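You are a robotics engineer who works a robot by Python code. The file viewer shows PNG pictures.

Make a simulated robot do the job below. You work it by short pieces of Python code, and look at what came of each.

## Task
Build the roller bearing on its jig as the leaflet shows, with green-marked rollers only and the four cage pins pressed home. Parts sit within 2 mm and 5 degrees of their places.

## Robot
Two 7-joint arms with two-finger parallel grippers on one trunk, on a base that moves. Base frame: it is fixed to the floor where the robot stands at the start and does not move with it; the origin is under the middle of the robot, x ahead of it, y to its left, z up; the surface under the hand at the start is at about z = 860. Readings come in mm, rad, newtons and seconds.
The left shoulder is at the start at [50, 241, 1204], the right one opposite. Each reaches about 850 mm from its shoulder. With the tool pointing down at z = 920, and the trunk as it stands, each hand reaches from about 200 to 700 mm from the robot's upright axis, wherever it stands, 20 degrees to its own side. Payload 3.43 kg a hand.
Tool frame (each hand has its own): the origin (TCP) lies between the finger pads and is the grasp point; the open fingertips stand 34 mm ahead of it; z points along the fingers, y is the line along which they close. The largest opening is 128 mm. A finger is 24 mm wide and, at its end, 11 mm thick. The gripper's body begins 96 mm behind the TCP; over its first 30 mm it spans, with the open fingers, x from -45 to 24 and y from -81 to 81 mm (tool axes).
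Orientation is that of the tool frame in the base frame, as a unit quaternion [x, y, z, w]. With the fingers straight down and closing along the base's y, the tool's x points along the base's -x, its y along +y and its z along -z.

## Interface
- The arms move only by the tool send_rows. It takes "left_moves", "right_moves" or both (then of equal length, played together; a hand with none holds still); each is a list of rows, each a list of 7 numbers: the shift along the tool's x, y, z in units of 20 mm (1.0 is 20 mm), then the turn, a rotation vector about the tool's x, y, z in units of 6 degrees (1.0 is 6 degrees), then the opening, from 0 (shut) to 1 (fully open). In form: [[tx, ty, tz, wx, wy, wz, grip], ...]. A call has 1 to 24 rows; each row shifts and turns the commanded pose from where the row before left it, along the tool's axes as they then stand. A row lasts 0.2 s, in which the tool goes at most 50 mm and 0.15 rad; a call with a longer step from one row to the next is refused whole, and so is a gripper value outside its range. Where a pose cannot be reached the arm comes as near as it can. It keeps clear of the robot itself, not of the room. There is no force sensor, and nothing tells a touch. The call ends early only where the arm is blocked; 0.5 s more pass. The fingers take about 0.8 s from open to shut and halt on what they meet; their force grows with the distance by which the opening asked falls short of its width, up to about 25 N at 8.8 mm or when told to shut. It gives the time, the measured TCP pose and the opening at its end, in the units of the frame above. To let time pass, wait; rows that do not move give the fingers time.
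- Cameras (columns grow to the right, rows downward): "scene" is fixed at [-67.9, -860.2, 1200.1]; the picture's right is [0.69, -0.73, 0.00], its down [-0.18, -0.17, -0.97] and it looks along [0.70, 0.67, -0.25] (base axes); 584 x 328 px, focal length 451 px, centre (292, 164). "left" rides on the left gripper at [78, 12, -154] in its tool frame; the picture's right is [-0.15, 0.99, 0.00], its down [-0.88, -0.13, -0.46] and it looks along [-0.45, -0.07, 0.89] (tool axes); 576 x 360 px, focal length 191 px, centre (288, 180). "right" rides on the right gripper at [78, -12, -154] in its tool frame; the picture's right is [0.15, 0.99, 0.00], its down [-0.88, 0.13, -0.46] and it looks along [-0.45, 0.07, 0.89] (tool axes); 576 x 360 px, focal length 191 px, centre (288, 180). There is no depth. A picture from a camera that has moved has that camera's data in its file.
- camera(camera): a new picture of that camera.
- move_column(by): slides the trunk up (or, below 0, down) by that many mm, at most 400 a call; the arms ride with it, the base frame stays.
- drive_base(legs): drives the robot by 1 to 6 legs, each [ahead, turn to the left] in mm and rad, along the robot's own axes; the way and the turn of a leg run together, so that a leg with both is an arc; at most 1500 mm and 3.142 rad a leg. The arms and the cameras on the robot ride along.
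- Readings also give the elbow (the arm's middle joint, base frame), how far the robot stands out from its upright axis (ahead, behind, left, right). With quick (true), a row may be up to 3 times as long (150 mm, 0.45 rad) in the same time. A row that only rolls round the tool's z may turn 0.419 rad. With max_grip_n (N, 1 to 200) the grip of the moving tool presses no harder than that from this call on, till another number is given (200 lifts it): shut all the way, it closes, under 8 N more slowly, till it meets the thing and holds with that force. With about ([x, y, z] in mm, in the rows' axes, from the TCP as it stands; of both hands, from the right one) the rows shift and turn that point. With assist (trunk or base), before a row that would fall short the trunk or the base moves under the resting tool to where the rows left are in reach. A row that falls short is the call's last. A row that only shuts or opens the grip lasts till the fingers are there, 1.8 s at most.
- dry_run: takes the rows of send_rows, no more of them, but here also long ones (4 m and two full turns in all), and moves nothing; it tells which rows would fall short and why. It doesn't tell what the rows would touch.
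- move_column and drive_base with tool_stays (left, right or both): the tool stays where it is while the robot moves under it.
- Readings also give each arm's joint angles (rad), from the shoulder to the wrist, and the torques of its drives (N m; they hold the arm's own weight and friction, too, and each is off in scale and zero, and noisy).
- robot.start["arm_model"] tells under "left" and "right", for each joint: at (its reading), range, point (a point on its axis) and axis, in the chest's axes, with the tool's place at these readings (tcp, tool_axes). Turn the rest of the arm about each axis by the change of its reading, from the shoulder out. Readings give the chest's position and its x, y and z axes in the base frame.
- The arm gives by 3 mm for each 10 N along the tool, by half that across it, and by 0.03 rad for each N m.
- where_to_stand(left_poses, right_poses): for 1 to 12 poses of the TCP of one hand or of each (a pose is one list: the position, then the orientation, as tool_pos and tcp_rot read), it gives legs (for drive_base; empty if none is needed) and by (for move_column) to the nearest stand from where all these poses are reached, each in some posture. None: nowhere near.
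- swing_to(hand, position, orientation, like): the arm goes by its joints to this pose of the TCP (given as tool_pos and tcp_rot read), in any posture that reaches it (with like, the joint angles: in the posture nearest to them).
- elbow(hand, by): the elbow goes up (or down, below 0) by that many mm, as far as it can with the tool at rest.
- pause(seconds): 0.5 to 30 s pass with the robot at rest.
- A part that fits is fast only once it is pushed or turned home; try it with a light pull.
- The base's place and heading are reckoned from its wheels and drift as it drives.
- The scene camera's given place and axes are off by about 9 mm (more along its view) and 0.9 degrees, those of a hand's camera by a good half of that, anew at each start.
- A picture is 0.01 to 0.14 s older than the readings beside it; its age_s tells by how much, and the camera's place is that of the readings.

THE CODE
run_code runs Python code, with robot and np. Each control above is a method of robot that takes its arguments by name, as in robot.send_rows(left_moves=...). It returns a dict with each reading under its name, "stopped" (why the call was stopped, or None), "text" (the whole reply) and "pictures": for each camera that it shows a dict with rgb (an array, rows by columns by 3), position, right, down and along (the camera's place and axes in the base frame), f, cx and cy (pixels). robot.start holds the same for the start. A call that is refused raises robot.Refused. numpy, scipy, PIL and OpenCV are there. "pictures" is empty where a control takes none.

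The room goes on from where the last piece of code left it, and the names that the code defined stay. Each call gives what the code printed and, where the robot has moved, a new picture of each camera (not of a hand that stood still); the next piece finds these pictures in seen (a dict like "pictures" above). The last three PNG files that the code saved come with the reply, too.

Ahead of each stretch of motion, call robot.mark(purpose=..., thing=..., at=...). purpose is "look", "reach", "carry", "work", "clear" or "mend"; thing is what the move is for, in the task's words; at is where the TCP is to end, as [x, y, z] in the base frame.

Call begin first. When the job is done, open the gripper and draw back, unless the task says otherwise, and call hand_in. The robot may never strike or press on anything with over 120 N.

Request:
begin()

```text
The code runs in /workdir/runs/start0.
clock: 0.0
left_tool_pos: [436.9, 46.6, 1111.4]
left_tcp_rot: [-0.001, 1.0, 0.0, 0.0]
left_opening: 128.2
left_joint angles: [2.08, 0.325, -1.77, 1.583, 2.051, -1.543, 1.206]
left_joint torques: [13.83, 1.28, 4.82, -2.7, 0.07, -0.01, 0.02]
left_elbow: [314.3, 319.1, 1346.7]
right_tool_pos: [336.6, -379.6, 1103.0]
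right_tcp_rot: [0.001, 1.0, 0.0, 0.0]
right_opening: 128.1
right_joint angles: [-0.154, 1.862, 0.459, 2.068, -1.175, 1.684, -2.531]
right_joint torques: [6.11, 6.53, 2.97, -2.08, -0.09, -0.08, -0.03]
right_elbow: [85.5, -536.6, 1294.9]
trunk travel left (down, up): [-375.0, 26.0]
robot x, y, heading: [0.8, 1.6, 0.001]
stands out: [483.0, 280.0, 384.0, 606.0]
chest position: [0.2, 1.2, 1204.1]
chest axes: [[1.0, 0.0, 0.0], [0.0, 1.0, 0.0], [0.0, 0.0, 1.0]]
at 0 s; pictures: scene, right, left
```

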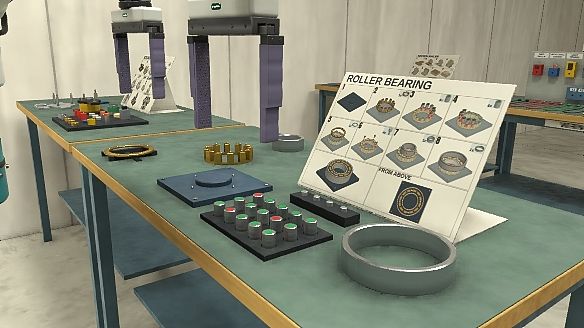

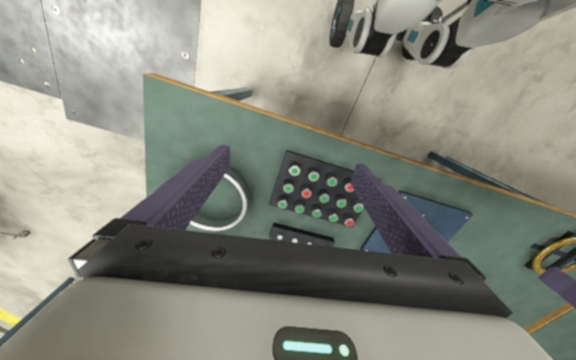

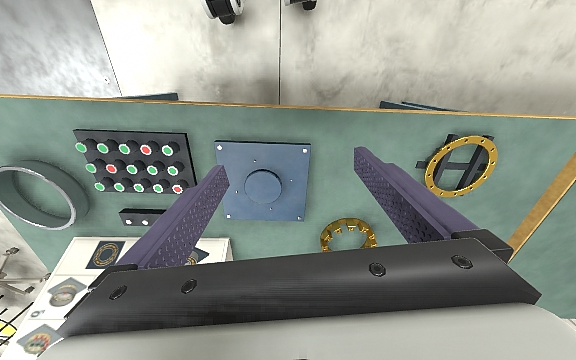

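```python
from PIL import Image
import os
print(os.getcwd())
print(robot.start.keys())
P=robot.start['pictures']
for k,v in P.items():
    print(k,{a:(b if a!='rgb' else b.shape) for a,b in v.items()})
def big(img,box,s,name):
    im=Image.fromarray(img).crop(box)
    im=im.resize((im.width*s,im.height*s),Image.LANCZOS); im.save(name)
big(P['scene']['rgb'],(295,60,525,245),6,'a.png')
big(P['scene']['rgb'],(90,120,470,300),4,'b.png')
big(P['left']['rgb'],(0,90,576,360),3,'c.png')
print(robot.start['arm_model'])
print([m for m in dir(robot) if not m.startswith('_')])
```

```text
/workdir/runs/start0
dict_keys(['stopped', 'text', 'clock', 'left_tool_pos', 'left_tcp_rot', 'left_opening', 'left_joint angles', 'left_joint torques', 'left_elbow', 'right_tool_pos', 'right_tcp_rot', 'right_opening', 'right_joint angles', 'right_joint torques', 'right_elbow', 'trunk travel left (down, up)', 'robot x, y, heading', 'stands out', 'chest position', 'chest axes', 'pictures', 'arm_model'])
scene {'position': array([ -67.9, -860.2, 1200.1]), 'right': array([ 0.6876, -0.7261,  0.    ]), 'down': array([-0.1842, -0.1744, -0.9673]), 'along': array([ 0.7023,  0.6651, -0.2537]), 'f': 450.6, 'cx': 292.0, 'cy': 164.0, 'age_s': 0.044, 'rgb': (328, 584, 3)}
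right {'position': array([ 259.9, -390.8, 1256.5]), 'right': array([-1.458e-01,  9.893e-01,  1.000e-04]), 'down': array([0.8811, 0.1298, 0.4548]), 'along': array([ 0.4499,  0.0664, -0.8906]), 'f': 191.2, 'cx': 288.0, 'cy': 180.0, 'age_s': 0.044, 'rgb': (360, 576, 3)}
left {'position': array([ 360.4,   58.6, 1266.4]), 'right': array([ 0.1452,  0.9894, -0.0023]), 'down': array([ 0.8805, -0.1281,  0.4564]), 'along': array([ 0.4512, -0.0682, -0.8898]), 'f': 191.2, 'cx': 288.0, 'cy': 180.0, 'age_s': 0.023, 'rgb': (360, 576, 3)}
{'left': {'at': [2.08026, 0.32411, -1.77011, 1.58389, 2.05059, -1.54339, 1.20585], 'range': [[-1.15192, 2.96706], [-0.40143, 2.56563], [-2.56563, 2.56563], [0.03491, 2.51327], [-2.86234, 2.86234], [-2.00713, 2.00713], [-3.00197, 3.00197]], 'point': [[50.0, 176.8, 0.0], [50.0, 241.2, 0.0], [127.0, 270.8, 43.0], [313.9, 321.3, 142.9], [365.0, 237.8, 149.6], [438.1, 47.5, 144.1], [438.1, 47.4, 89.1]], 'axis': [[0.0, -1.0, 0.0], [-0.4876, 0.0, 0.873], [-0.8276, -0.3185, -0.4622], [0.4229, 0.1877, -0.8865], [-0.3583, 0.9332, 0.0266], [-0.9336, -0.3584, -0.0006], [-0.0008, 0.0005, 1.0]], 'slides': [False, False, False, False, False, False, False], 'tcp': [438.2, 47.3, -91.9], 'tool_axes': [[-1.0, -0.0016, -0.0008], [-0.0016, 1.0, -0.0005], [0.0008, -0.0005, -1.0]]}, 'right': {'at': [-0.15359, 1.86174, 0.45972, 2.06752, -1.17391, 1.68407, -2.53125], 'range': [[-1.15192, 2.96706], [-0.40143, 2.56563], [-2.56563, 2.56563], [0.03491, 2.51327], [-2.86234, 2.86234], [-2.00713, 2.00713], [-3.00197, 3.00197]], 'point': [[50.0, -176.7, 0.0], [50.0, -241.1, 0.0], [54.1, -330.2, 26.4], [82.6, -535.6, 93.5], [170.7, -496.6, 112.1], [336.9, -380.7, 135.3], [336.9, -380.7, 80.3]], 'axis': [[0.0, -1.0, 0.0], [-0.9882, 0.0, 0.1531], [0.0439, -0.958, 0.2835], [-0.307, 0.2571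, 0.9163], [0.8149, 0.5684, 0.1135], [-0.5721, 0.8202, 0.0001], [0.0003, 0.0003, -1.0]], 'slides': [False, False, False, False, False, False, False], 'tcp': [337.0, -380.6, -100.7], 'tool_axes': [[-1.0, 0.0012, -0.0003], [0.0012, 1.0, 0.0003], [0.0003, 0.0003, -1.0]]}}
['Refused', 'start']
at 0 s; pictures: a.png, b.png, c.png
```

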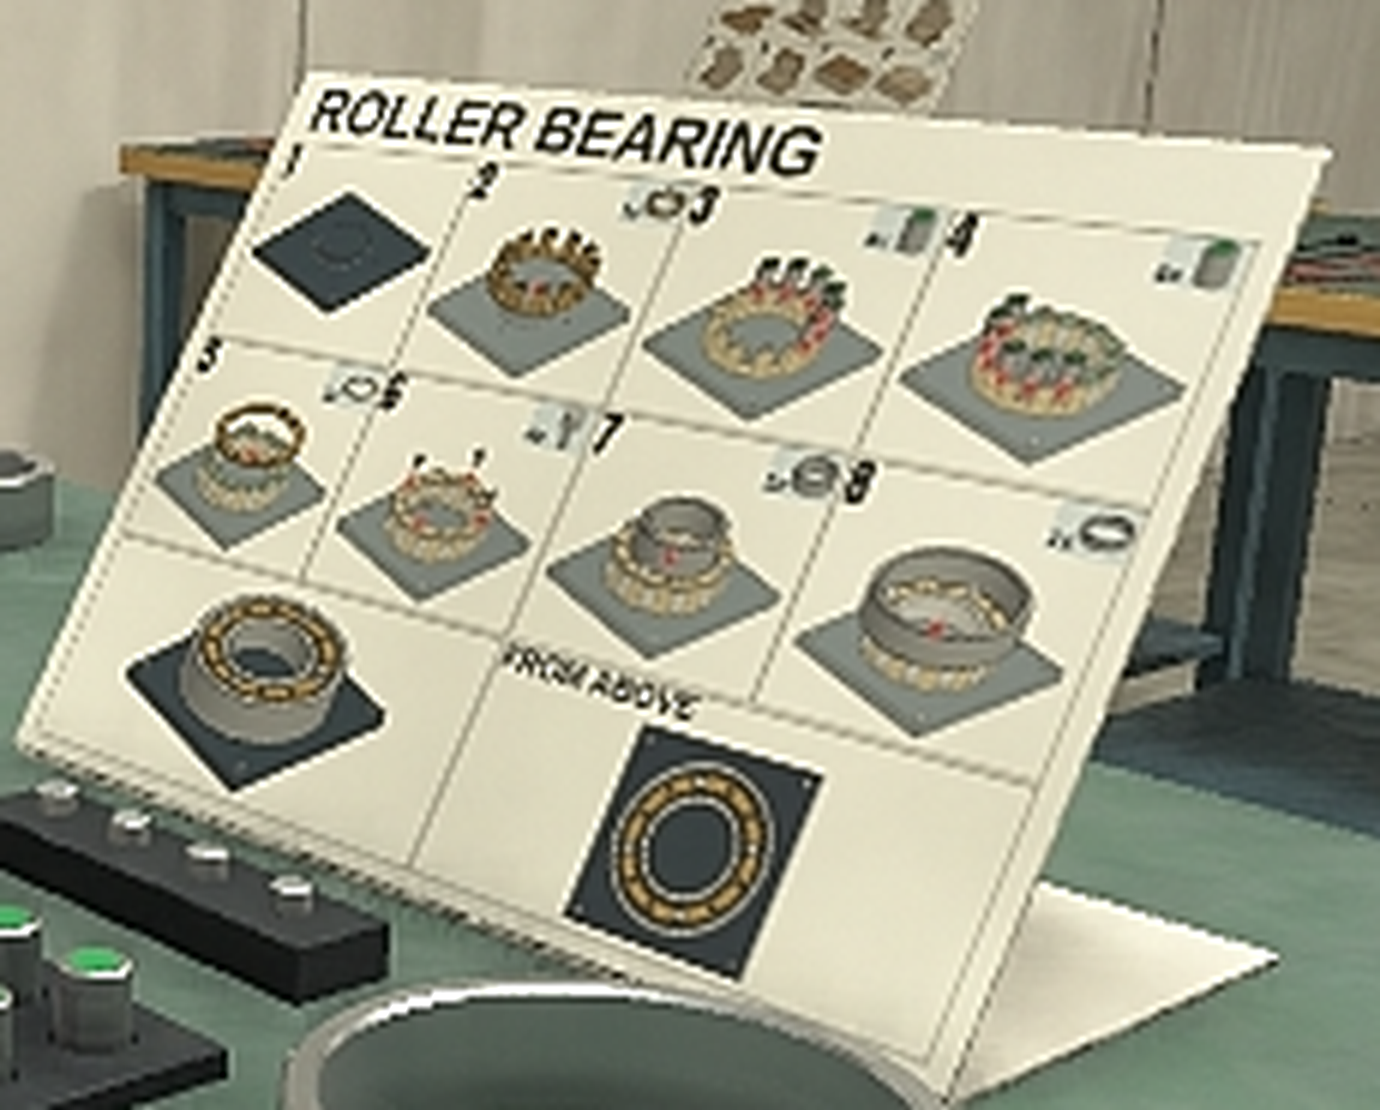

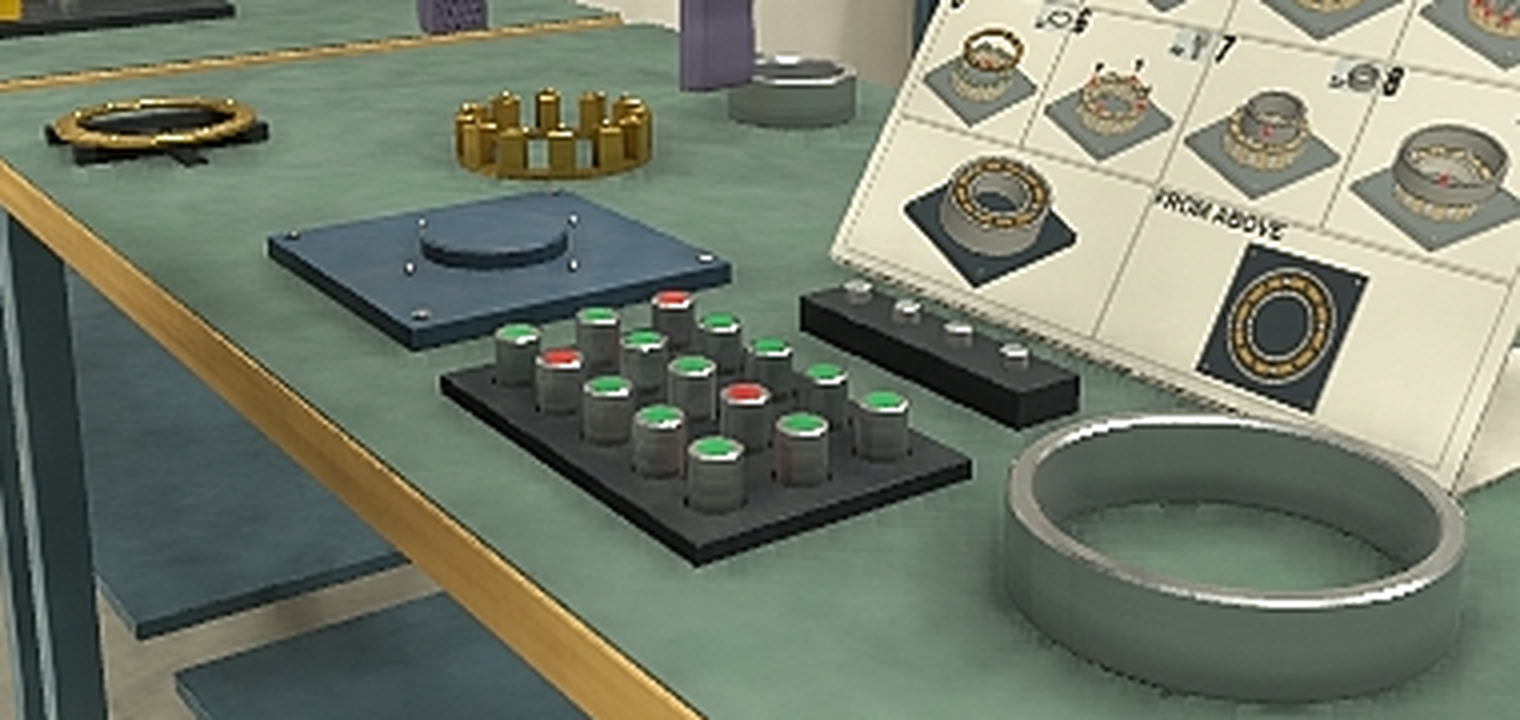

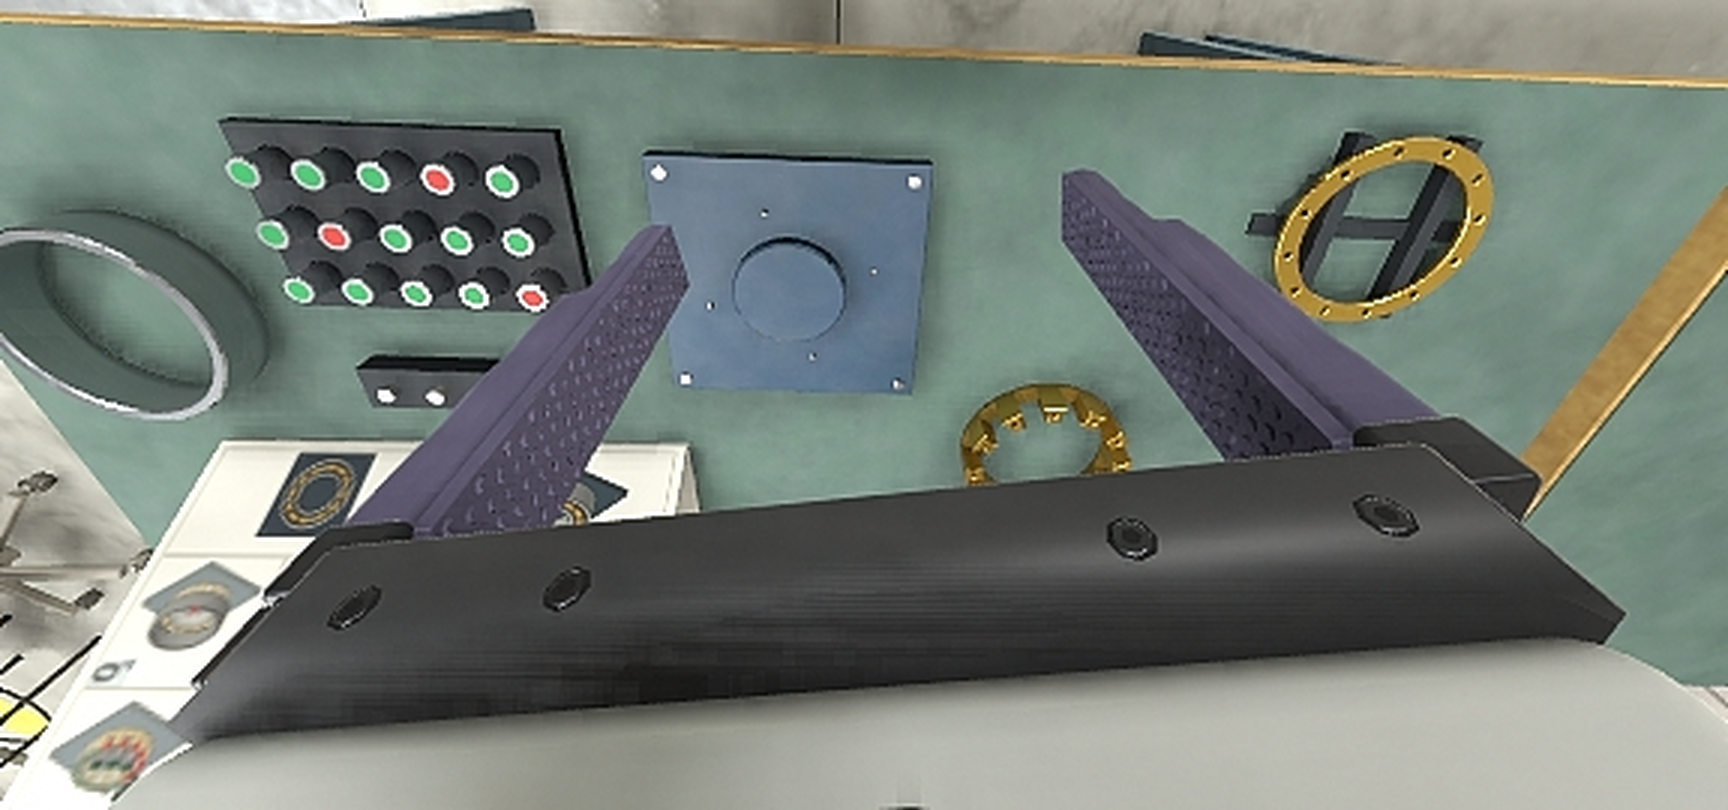

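```python
import cv2
from scipy.spatial.transform import Rotation as Rot
np.set_printoptions(precision=2,suppress=True,linewidth=160)
def ray(c,u,v):
    d=c['along']+c['right']*(u-c['cx'])/c['f']+c['down']*(v-c['cy'])/c['f']
    return d/np.linalg.norm(d)
def onz(c,u,v,z):
    d=ray(c,u,v); return c['position']+d*(z-c['position'][2])/d[2]
def proj(c,p):
    p=np.asarray(p,float)-c['position']
    w=p@c['along']
    return np.stack([c['cx']+c['f']*(p@c['right'])/w,c['cy']+c['f']*(p@c['down'])/w],-1)
def ortho(c,x0,x1,y0,y1,z,s=4,interp=cv2.INTER_CUBIC):
    # top view: picture up=+x, left=+y
    xs=np.arange(x1,x0,-1/s); ys=np.arange(y1,y0,-1/s)
    X,Y=np.meshgrid(xs,ys,indexing='ij')
    uv=proj(c,np.stack([X,Y,np.full_like(X,z)],-1)).astype(np.float32)-0.5
    return cv2.remap(c['rgb'],uv[...,0],uv[...,1],interp)
def grid(im,x0,x1,y0,y1,s,step=50):
    im=im.copy()
    for x in np.arange(np.ceil(x0/step)*step,x1,step):
        r=int(round((x1-x)*s)); cv2.line(im,(0,r),(14,r),(255,0,0),1); cv2.putText(im,str(int(x)),(16,r+4),0,0.45,(255,0,0),1)
    for y in np.arange(np.ceil(y0/step)*step,y1,step):
        r=int(round((y1-y)*s)); cv2.line(im,(r,0),(r,14),(255,0,0),1); cv2.putText(im,str(int(y)),(r-12,28),0,0.45,(255,0,0),1)
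    return im
b=(200,750,-650,500)
Image.fromarray(grid(ortho(P['left'],*b,870,1.4),*b,1.4)).save('a.png')
Image.fromarray(grid(ortho(P['scene'],*b,870,1.4),*b,1.4)).save('b.png')
# rectify leaflet
src=np.float32([[346.3,71.8],[516.5,85.0],[452.5,243.3],[298.0,184.0]])
dst=np.float32([[0,0],[1500,0],[1500,1060],[0,1060]])
H=cv2.getPerspectiveTransform(src-0.5,dst)
Image.fromarray(cv2.warpPerspective(P['scene']['rgb'],H,(1500,1060),flags=cv2.INTER_LANCZOS4)).save('c.png')
```

```text
at 0 s; pictures: a.png, b.png, c.png
```

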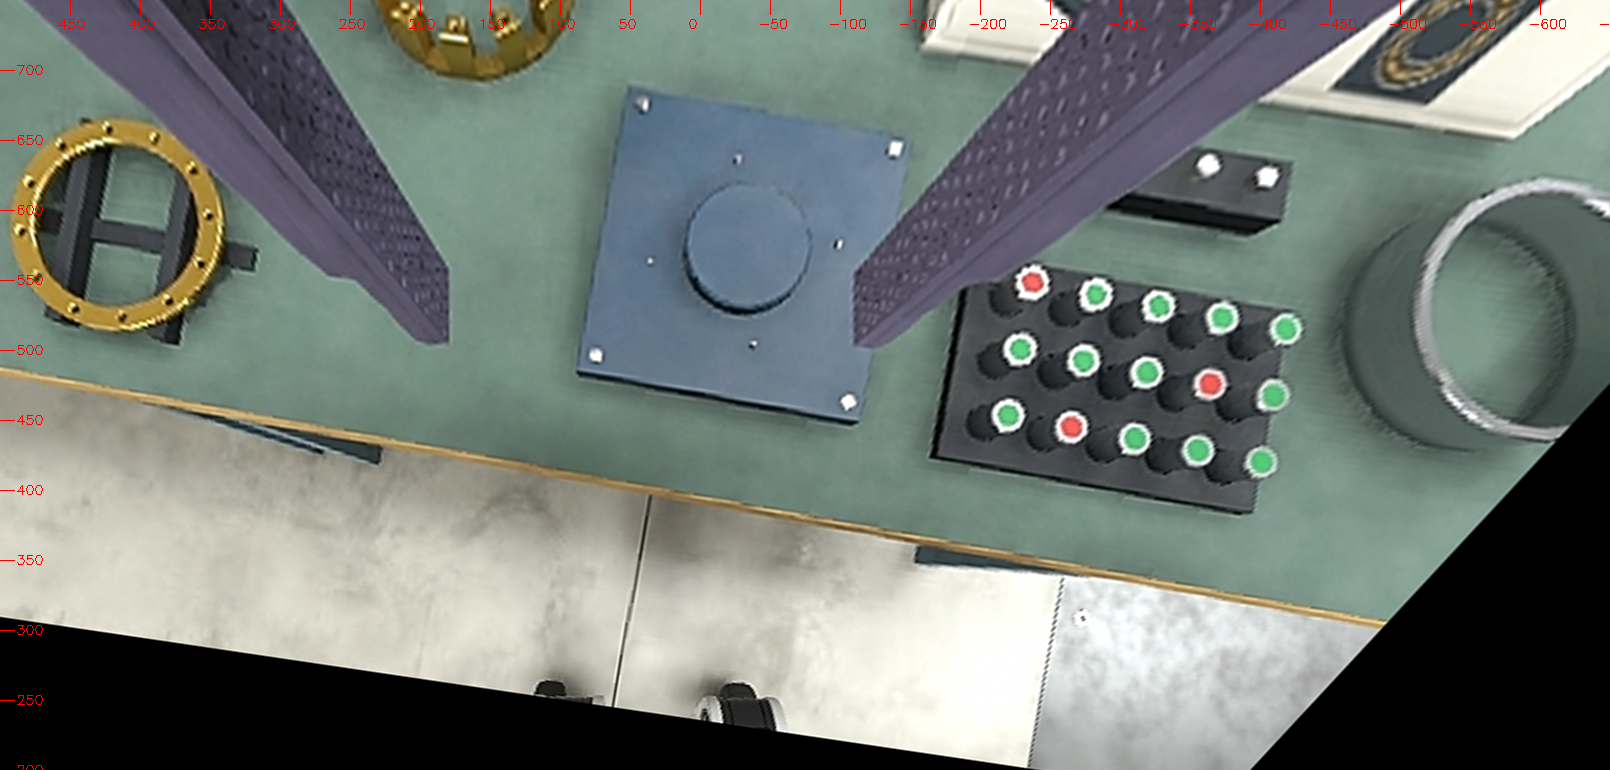

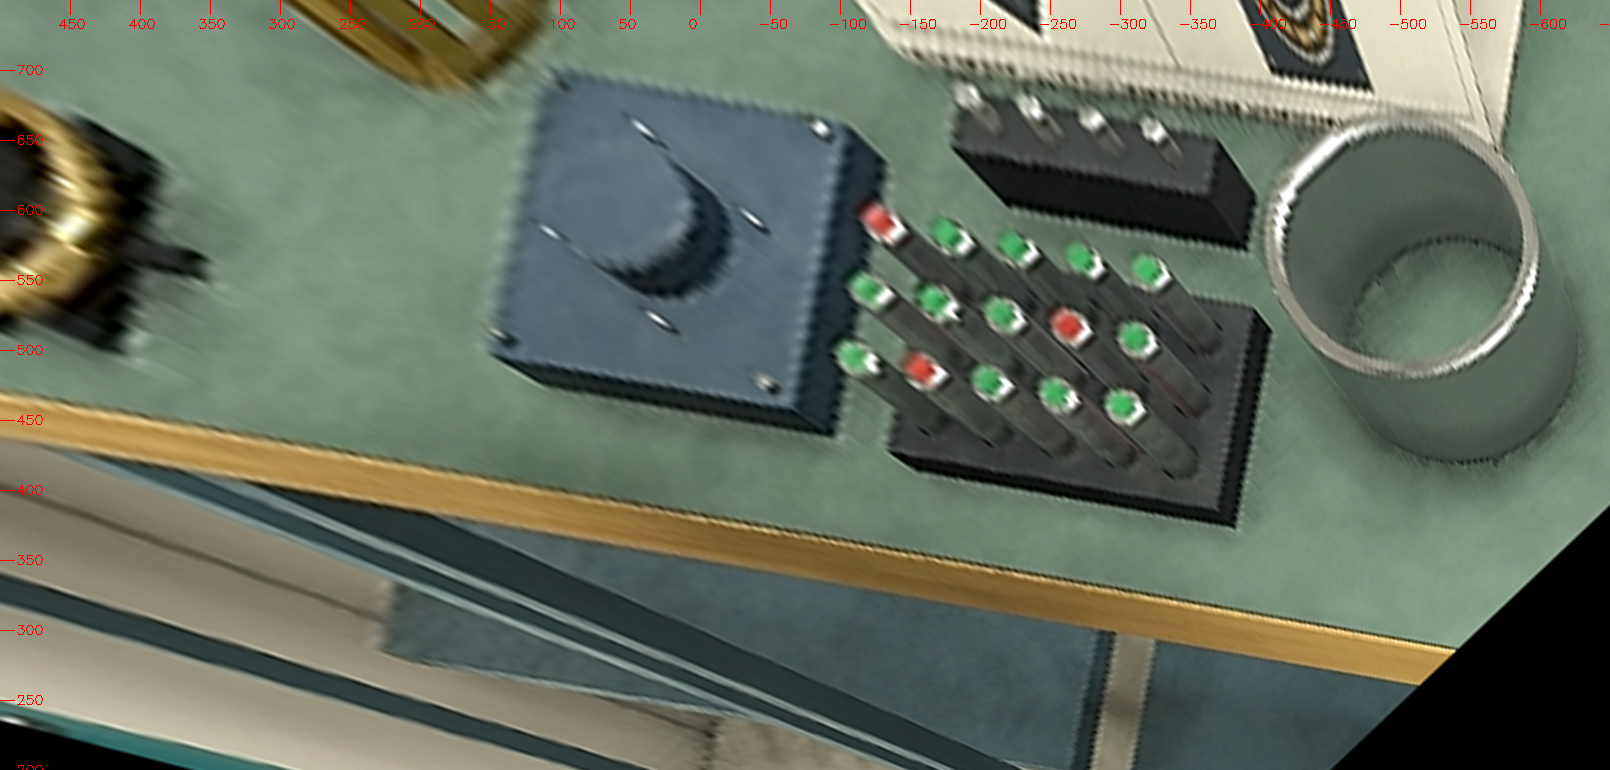

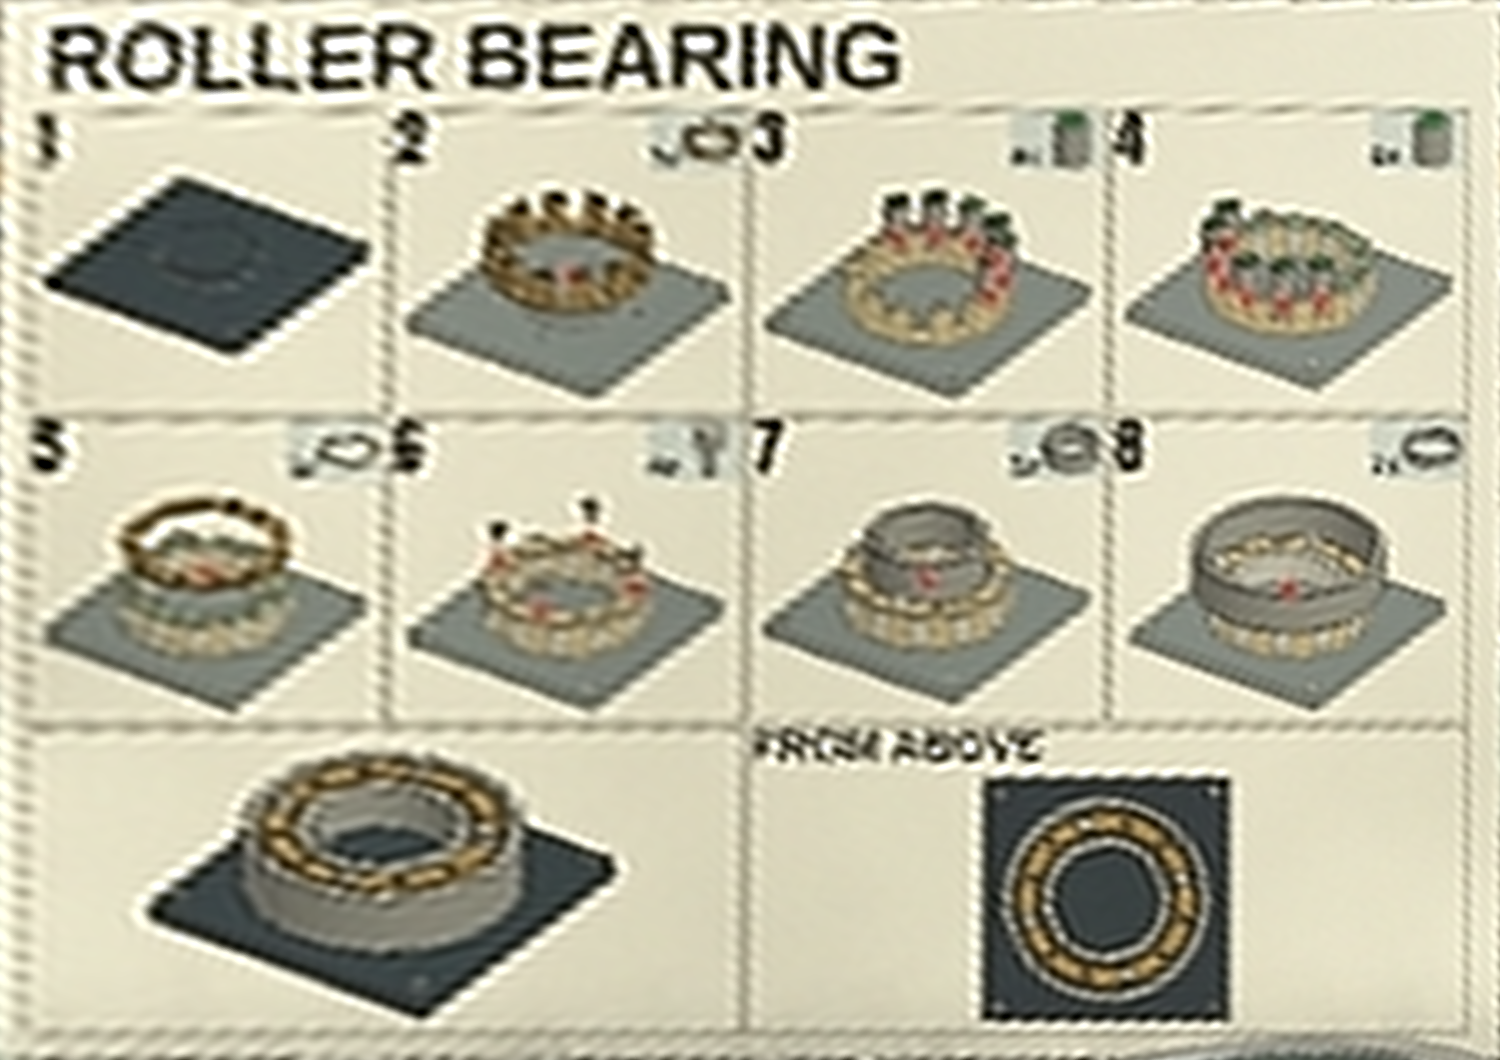

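```python
def snap(cam,n=4):
    ims=[];c=None
    for i in range(n):
        r=robot.camera(camera=cam); c=r['pictures'][cam]; ims.append(c['rgb'].astype(np.float32))
    c=dict(c); c['raw']=ims[0]; c['f32']=np.mean(ims,0); c['rgb']=np.clip(c['f32']+0.5,0,255).astype(np.uint8)
    c['std']=np.std(ims,0).mean(); c['read']={k:v for k,v in r.items() if k not in('pictures','text')}
    return c
S0=snap('scene',6);L0=snap('left',6);R0=snap('right',6)
for c in (S0,L0,R0): print(c['std'],c['position'],c['along'],c['read'].keys())
print(S0['read'])
def zoom(c,box,s,name=None,pts=None,gamma=1.0,tick=10):
    img=c['rgb'] if isinstance(c,dict) else c
    x0,y0,x1,y1=box
    im=cv2.resize(img[y0:y1,x0:x1],None,fx=s,fy=s,interpolation=cv2.INTER_CUBIC)
    if gamma!=1: im=(255*(im/255.)**gamma).astype(np.uint8)
    im=np.ascontiguousarray(im)
    for x in range(-(-x0//tick)*tick,x1,tick):
        r=(x-x0)*s; cv2.line(im,(r,0),(r,8),(255,0,0),1); cv2.putText(im,str(x),(r-12,20),0,0.4,(255,0,0),1)
    for y in range(-(-y0//tick)*tick,y1,tick):
        r=(y-y0)*s; cv2.line(im,(0,r),(8,r),(255,0,0),1); cv2.putText(im,str(y),(10,r+4),0,0.4,(255,0,0),1)
    if pts is not None:
        for p in np.asarray(pts).reshape(-1,2):
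            cv2.circle(im,(int(round(((p[0]-x0)*s-0.5)*4)),int(round(((p[1]-y0)*s-0.5)*4))),5,(255,0,255),-1,cv2.LINE_AA,2)
    if name: Image.fromarray(im).save(name)
    return im
zoom(S0,(190,125,320,175),12,'a.png');zoom(S0,(90,135,280,215),8,'b.png');zoom(L0,(300,120,520,260),7,'c.png')
for n,(u,v) in dict(cage=(228.5,160),inner=(288,147),cover=(130,155),jig=(213,187),outer=(398,268)).items(): print(n,onz(S0,u,v,860))
```

```text
0.6734452 [ -67.9 -860.2 1200.1] [ 0.7   0.67 -0.25] dict_keys(['stopped', 'taken'])
7.542439 [ 360.4   58.6 1266.4] [ 0.45 -0.07 -0.89] dict_keys(['stopped', 'taken'])
8.97837 [ 259.9 -390.8 1256.5] [ 0.45  0.07 -0.89] dict_keys(['stopped', 'taken'])
{'stopped': None, 'taken': ''}
cage [774.38 206.77 860.  ]
inner [1033.08  201.6   860.  ]
cover [597.81 488.75 860.  ]
jig [574.37  19.02 860.  ]
outer [ 517.91 -536.44  860.  ]
at 0 s; pictures: a.png, b.png, c.png
```

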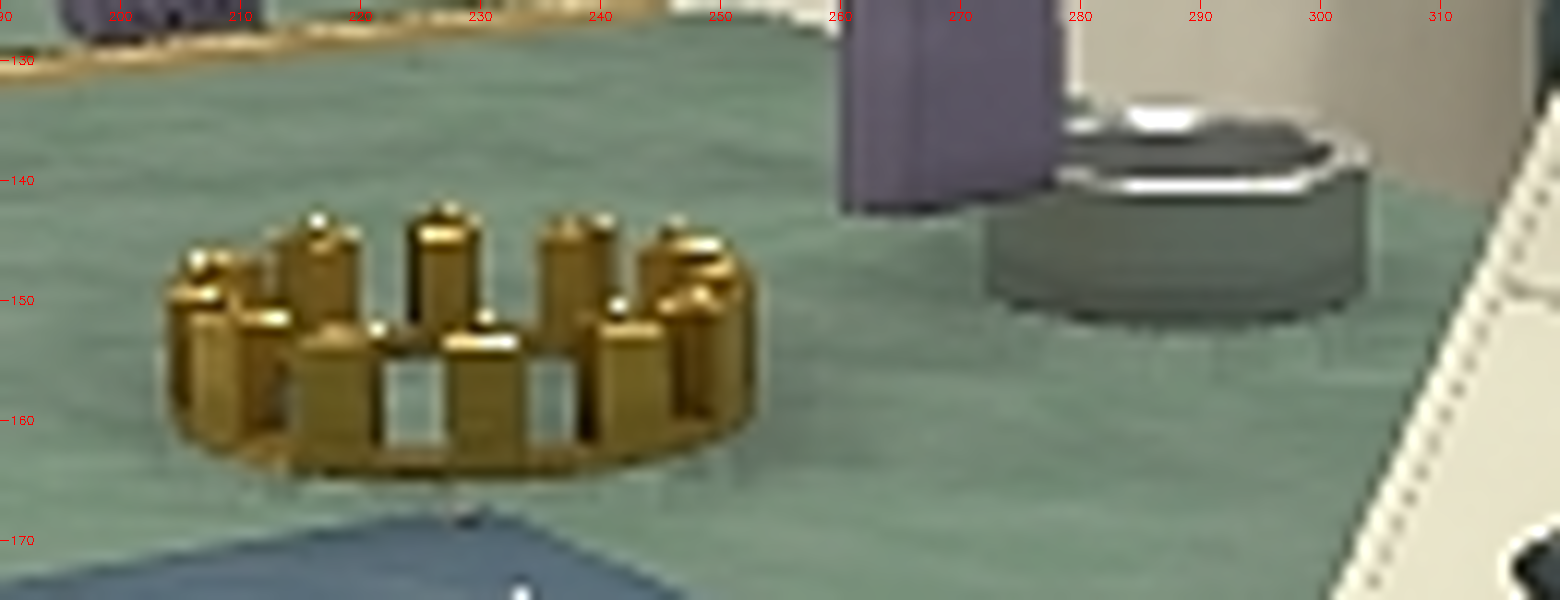

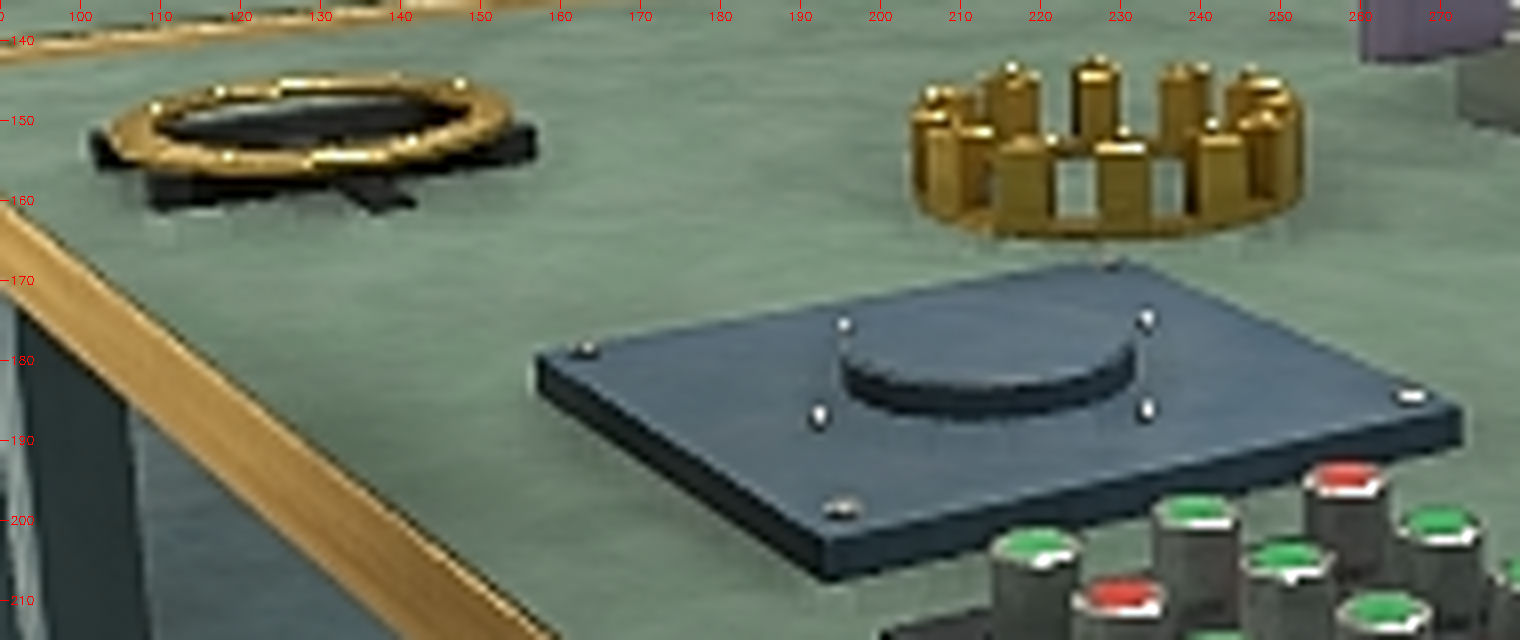

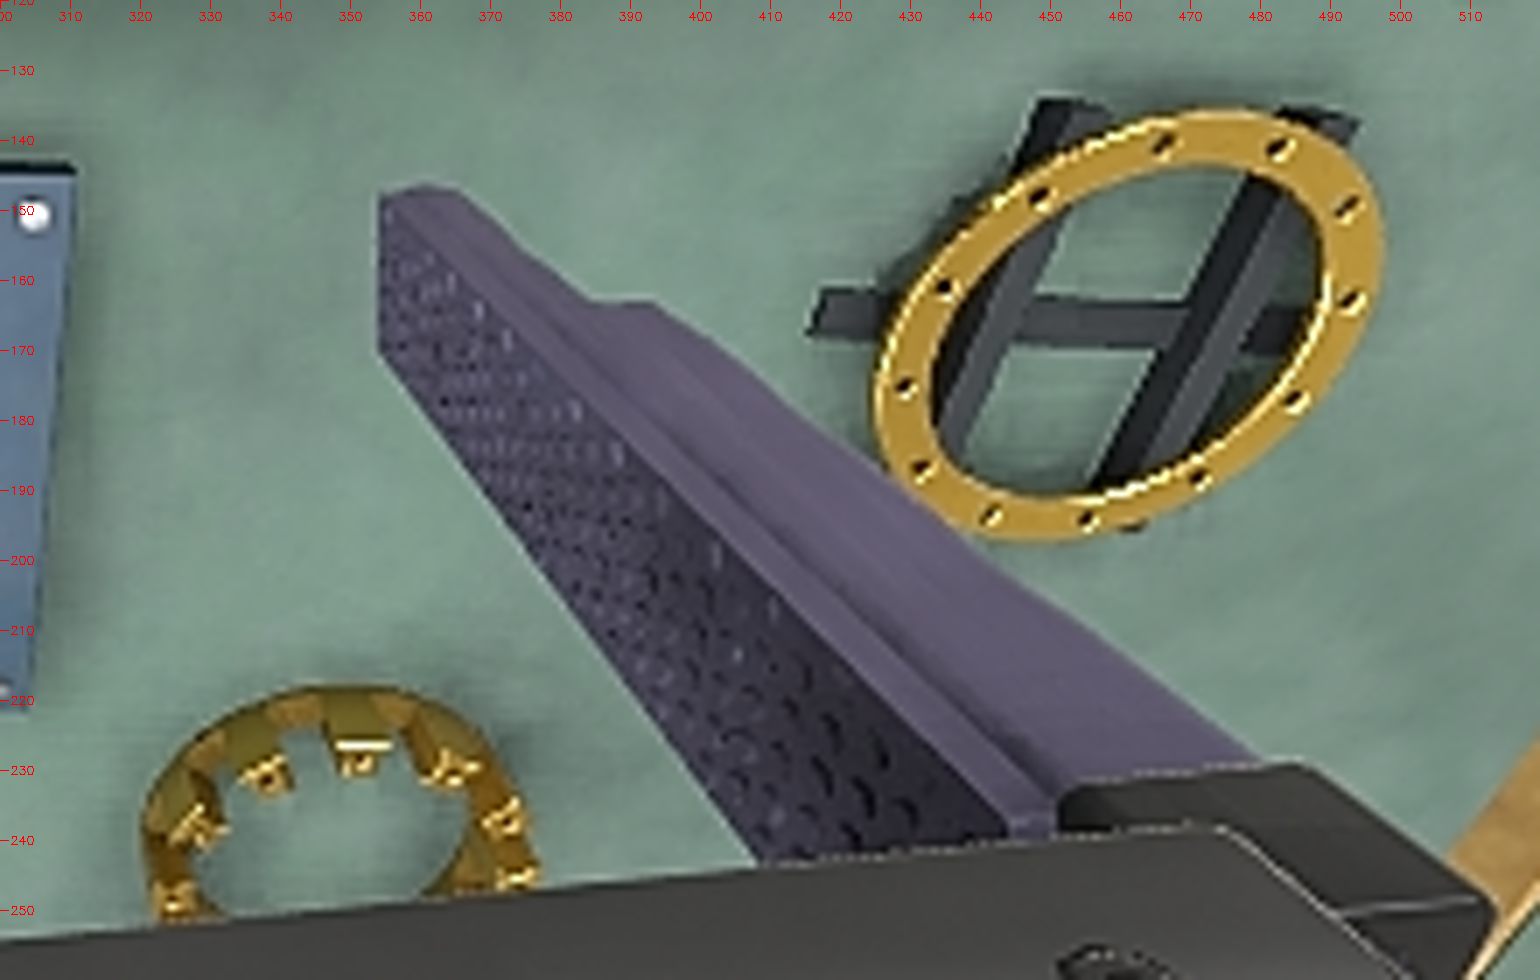

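```python
zoom(L0,(65,120,325,240),6,'a.png');zoom(R0,(130,60,490,270),4,'b.png',tick=20);zoom(S0,(0,60,584,328),3,'c.png',tick=20,gamma=0.7)
print([ (robot.camera(camera='left')['pictures']['left']['rgb'].mean()) for i in range(5)])
```

```text
[np.float64(150.06473926183128), np.float64(145.2891412680041), np.float64(145.38210519547326), np.float64(134.82554655349793), np.float64(143.39516621656378)]
at 0 s; pictures: a.png, b.png, c.png
```

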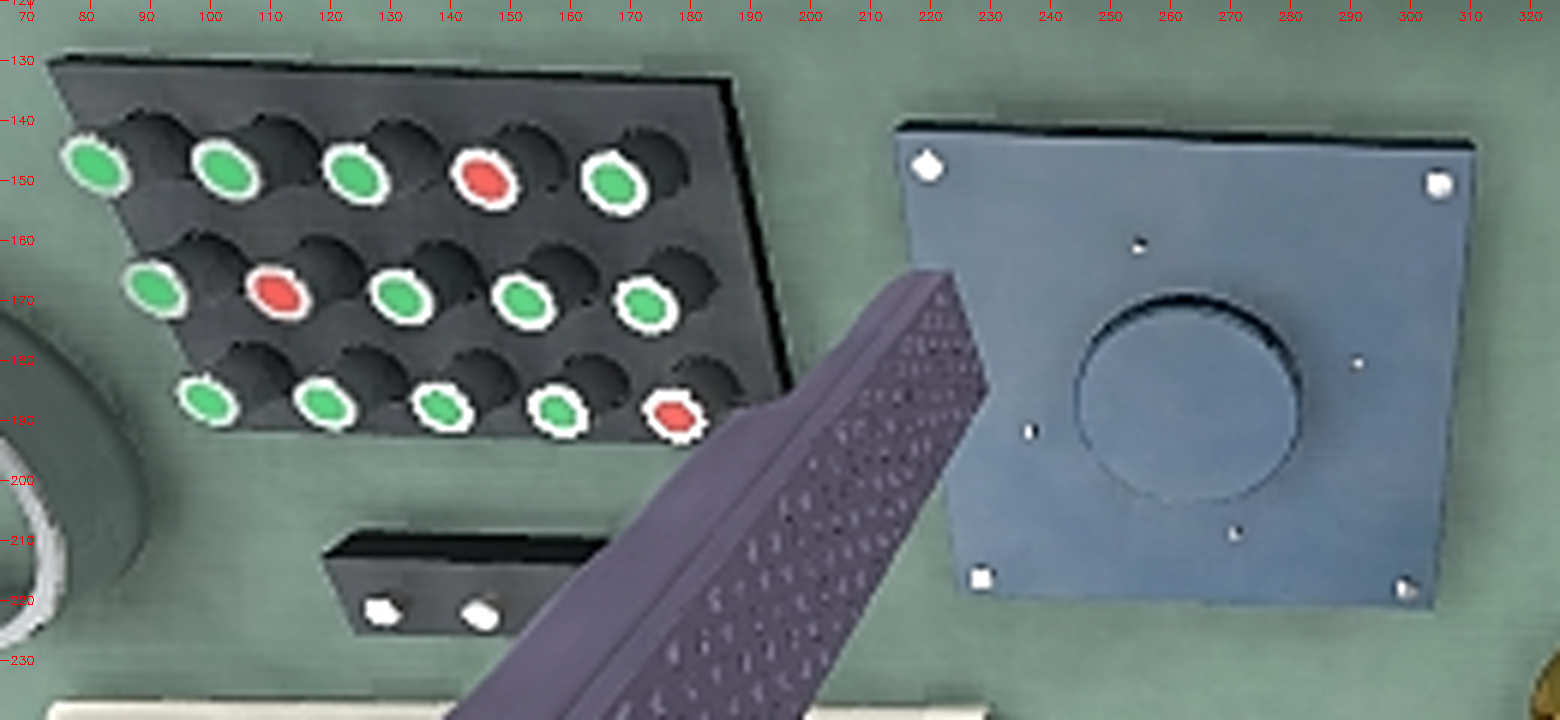

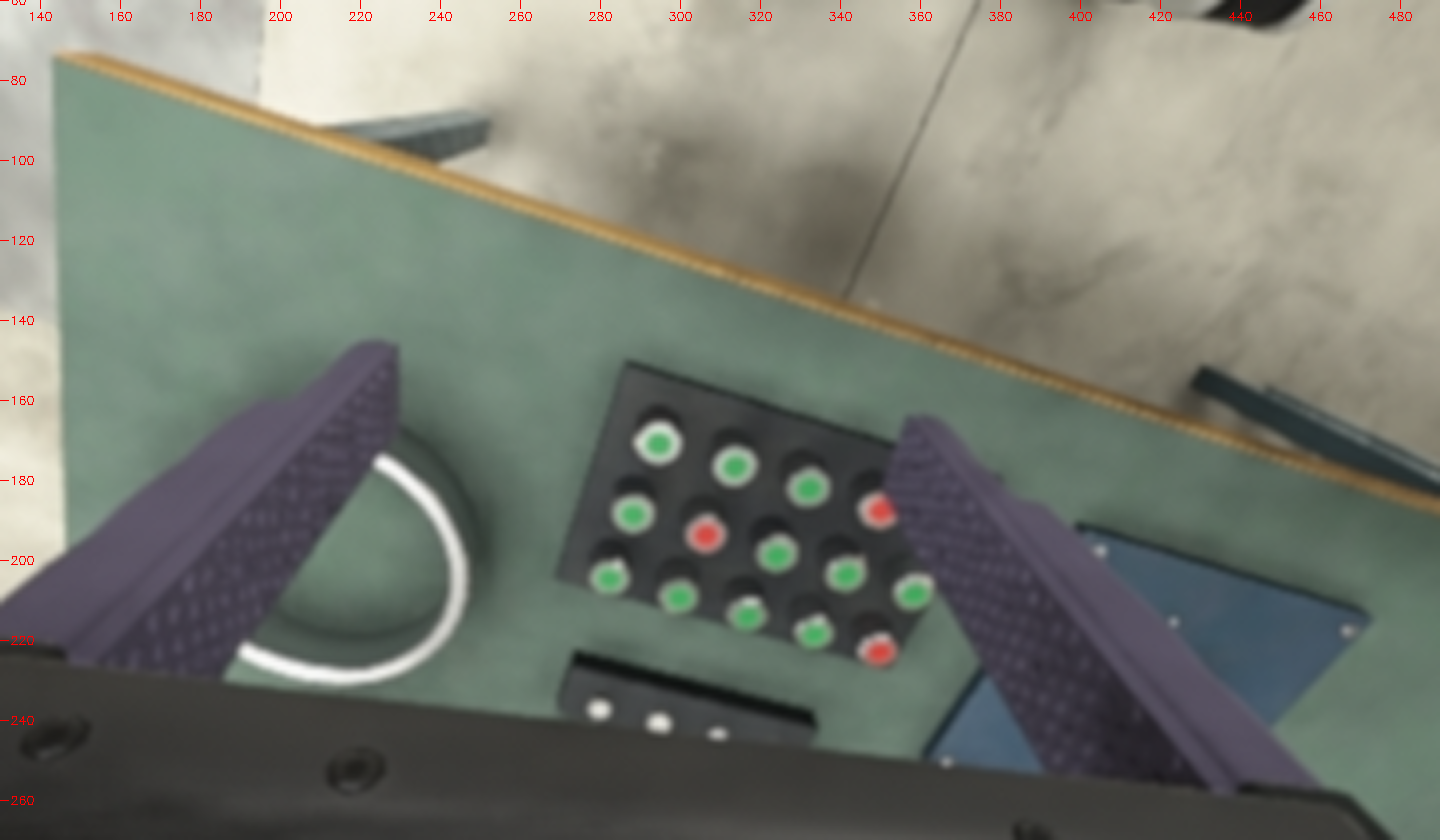

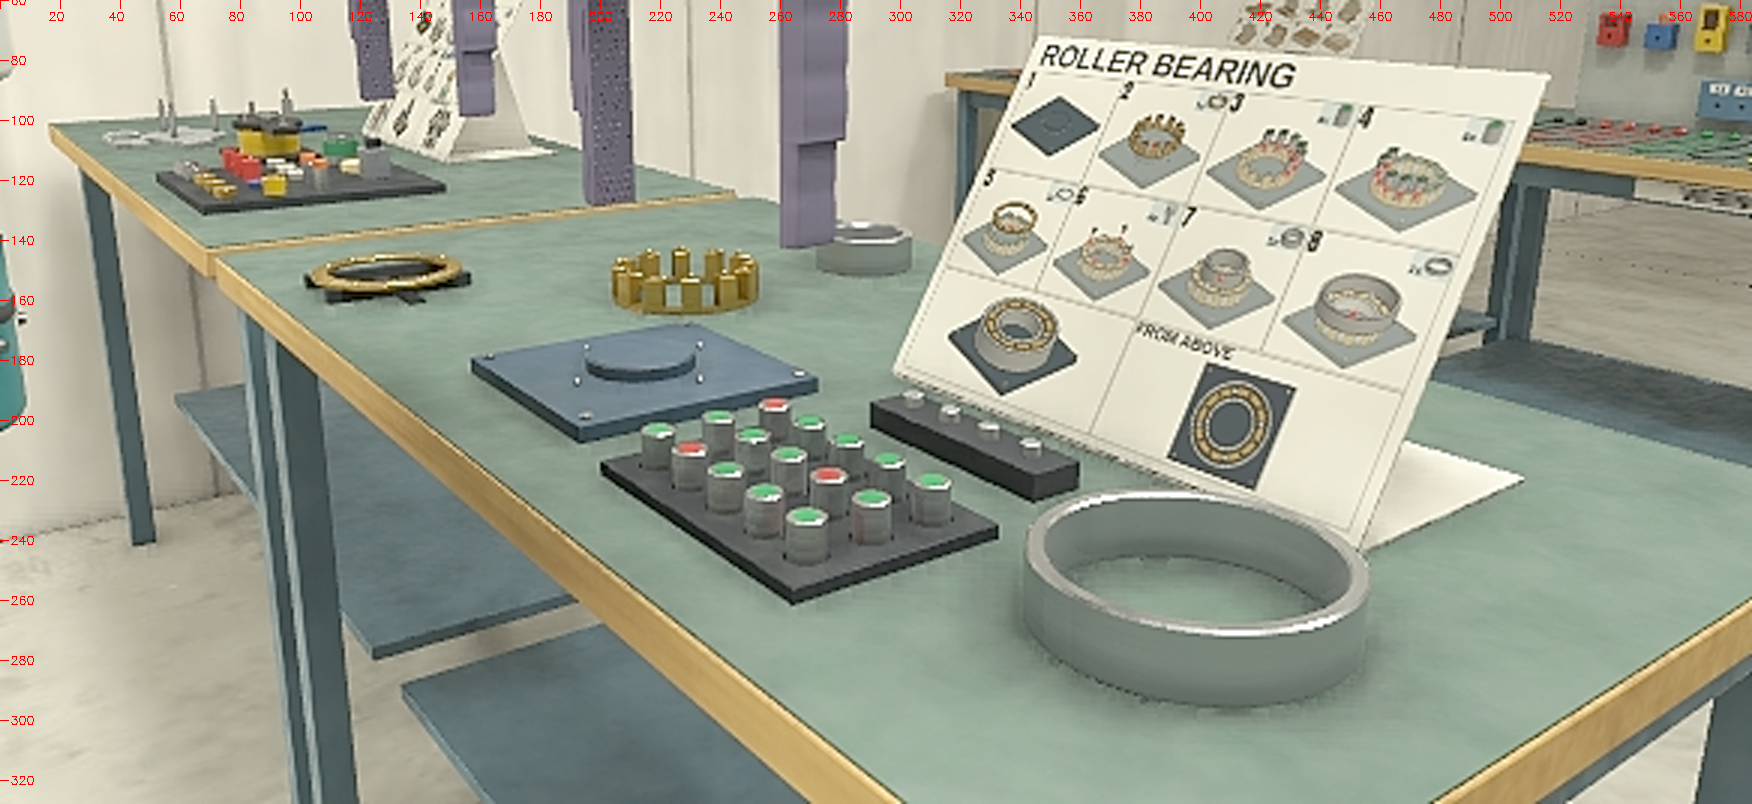

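```python
from scipy.optimize import least_squares
from scipy import ndimage as ndi
def marks(c,minarea=6):
    f=c['f32']; R_,G_,B_=f[...,0],f[...,1],f[...,2]
    out=[]
    for col,s,th in (('g',(G_-R_)/(G_+20),0.30),('r',(R_-G_)/(R_+20),0.33)):
        ok=(s>th)&((G_>100)&(G_>B_*1.2) if col=='g' else (R_>120)&(abs(G_-B_)<25))
        lab,n=ndi.label(ok)
        for i in range(1,n+1):
            m=lab==i
            if m.sum()<minarea: continue
            md=ndi.binary_dilation(m,iterations=1)
            d=(G_-R_) if col=='g' else (R_-G_)
            w=np.clip(d/np.percentile(d[m],70),0,1); w=np.clip((w-0.25)/0.6,0,1)*md
            yy,xx=np.nonzero(md); ww=w[yy,xx]
            out.append((col,(xx*ww).sum()/ww.sum()+.5,(yy*ww).sum()/ww.sum()+.5,ww.sum()))
    return out
mL,mR,mS=marks(L0),marks(R0),marks(S0)
def near(ms,uv,tol=5):
    d=[np.hypot(m[1]-uv[0],m[2]-uv[1]) for m in ms]; i=int(np.argmin(d))
    return (ms[i][1],ms[i][2]) if d[i]<tol else None
# rows from robot side (0..2), columns from right (0..4)
gL=[[(81,147.5),(102.5,148.3),(124.3,149),(146,149.7),(167.5,150.5)],[(91,168),(111.3,168.7),(132,169.3),(152.3,170),(172.7,170.8)],[(99.5,186.6),(119,187.3),(138.7,188),(158,188.5),(177.3,189.2)]]
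gR=[[(294.5,170.7),(313.7,176.5),(332.3,182),None,None],[(288.3,188.3),(306.3,193.6),(324.3,198.5),(341.7,203.3),(358.3,208)],[(282.3,204.3),(299.7,209),(316.7,214),(333.5,218.5),(349.7,223)]]
gS=[[(269,231.7),(254.5,223.7),(241.7,216.3),(230,209.3),(219.3,203.3)],[(290.3,225.3),(276,218),(262.7,211),(250.7,204.5),(239.3,198.7)],[(311,220),(296.5,213),(282.7,206.3),(270,200.3),(258,194.3)]]
OBS=[] # (view, point name, u, v, sigma)
for i in range(3):
  for j in range(5):
    for vn,g,ms in (('L0',gL,mL),('R0',gR,mR),('S0',gS,mS)):
        if g[i][j] is None: continue
        q=near(ms,g[i][j],3)
        if q: OBS.append((vn,f'r{i}{j}',*q,0.2))
        else: print('miss',vn,i,j)
man={'L0':dict(bNR=(219.5,147.5),bNL=(304.9,150.6),bFR=(228.6,216.4),bFL=(299.4,218.0),sN=(254.9,161.2),sL=(291.3,180.4),sF=(270.8,208.8),sR=(236.6,191.9),p0=(128.7,221.8),p1=(145,222.3)),
'S0':dict(bNR=(195.2,198.2),bNL=(163.2,178.3),bFR=(266.4,184.4),bFL=(228.7,167.8),sN=(192.4,186.0),sL=(195.6,175.2),sF=(233.3,174.2),sR=(233.3,185.5),p0=(343.5,207.3),p1=(329.5,202),p2=(316.5,196.6),p3=(304.3,191.8)),
'R0':dict(bNR=(405,197.6),bNL=(466.8,217.5),bFR=(366.7,250.5),sN=(423.2,215.2),p0=(279.8,237.3),p1=(294.6,240.7))}
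for vn,d in man.items():
    for k,q in d.items(): OBS.append((vn,k,*q,0.4))
def poseT(pos,q):
    return np.array(pos,float),Rot.from_quat(q).as_matrix()
st=robot.start
VIEWS={'L0':dict(cam='left',pic=L0,tool=poseT(st['left_tool_pos'],st['left_tcp_rot'])),'R0':dict(cam='right',pic=R0,tool=poseT(st['right_tool_pos'],st['right_tcp_rot'])),'S0':dict(cam='scene',pic=S0)}
def Rc(c): 
    M=np.stack([c['right'],c['down'],c['along']],1); U,_,Vt=np.linalg.svd(M); return U@Vt
for k in('L0','R0'):
    p,R=VIEWS[k]['tool']; c=VIEWS[k]['pic']; print(R.T@(c['position']-p)); print(np.round(R.T@Rc(c),4).tolist())
    print(proj(c,[p+R@np.array([sx*12,sy*64,34]) for sy in(1,-1) for sx in (1,-1)]))
    print(proj(S0,[p+R@np.array([sx*12,sy*64,34]) for sy in(1,-1) for sx in (1,-1)]))
print(st['text'])
a=zoom(L0,(340,135,400,185),12);b=zoom(L0,(190,150,250,200),12);c=zoom(R0,(195,135,255,185),12);d=zoom(R0,(335,150,395,200),12)
Image.fromarray(np.vstack([np.hstack([b,a]),np.hstack([c,d])])).save('a.png')
zoom(S0,(105,40,295,150),8,'b.png')
```

```text
[  76.48   12.15 -155.  ]
[[-0.1471, -0.8803, -0.4511], [0.9891, -0.1299, -0.0692], [0.0023, -0.4564, 0.8898]]
[[348.43 144.22]
 [348.53 165.87]
 [226.26 161.48]
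 [232.55 181.35]]
[[130.7  101.72]
 [140.46 100.81]
 [160.83 106.78]
 [170.92 105.7 ]]
[  76.68  -11.35 -153.5 ]
[[0.1478, -0.8808, -0.4498], [0.989, 0.1316, 0.0673], [-0.0001, -0.4548, 0.8906]]
[[349.74 162.52]
 [343.39 182.48]
 [226.78 145.01]
 [226.7  166.75]]
[[207.76 136.82]
 [220.65 134.59]
 [266.84 150.06]
 [279.91 147.15]]
clock: 0.0
left_tool_pos: [436.9, 46.6, 1111.4]
left_tcp_rot: [-0.001, 1.0, 0.0, 0.0]
left_opening: 128.2
left_joint angles: [2.08, 0.325, -1.77, 1.583, 2.051, -1.543, 1.206]
left_joint torques: [13.83, 1.28, 4.82, -2.7, 0.07, -0.01, 0.02]
left_elbow: [314.3, 319.1, 1346.7]
right_tool_pos: [336.6, -379.6, 1103.0]
right_tcp_rot: [0.001, 1.0, 0.0, 0.0]
right_opening: 128.1
right_joint angles: [-0.154, 1.862, 0.459, 2.068, -1.175, 1.684, -2.531]
right_joint torques: [6.11, 6.53, 2.97, -2.08, -0.09, -0.08, -0.03]
right_elbow: [85.5, -536.6, 1294.9]
trunk travel left (down, up): [-375.0, 26.0]
robot x, y, heading: [0.8, 1.6, 0.001]
stands out: [483.0, 280.0, 384.0, 606.0]
chest position: [0.2, 1.2, 1204.1]
chest axes: [[1.0, 0.0, 0.0], [0.0, 1.0, 0.0], [0.0, 0.0, 1.0]]
at 0 s; pictures: a.png, b.png
```

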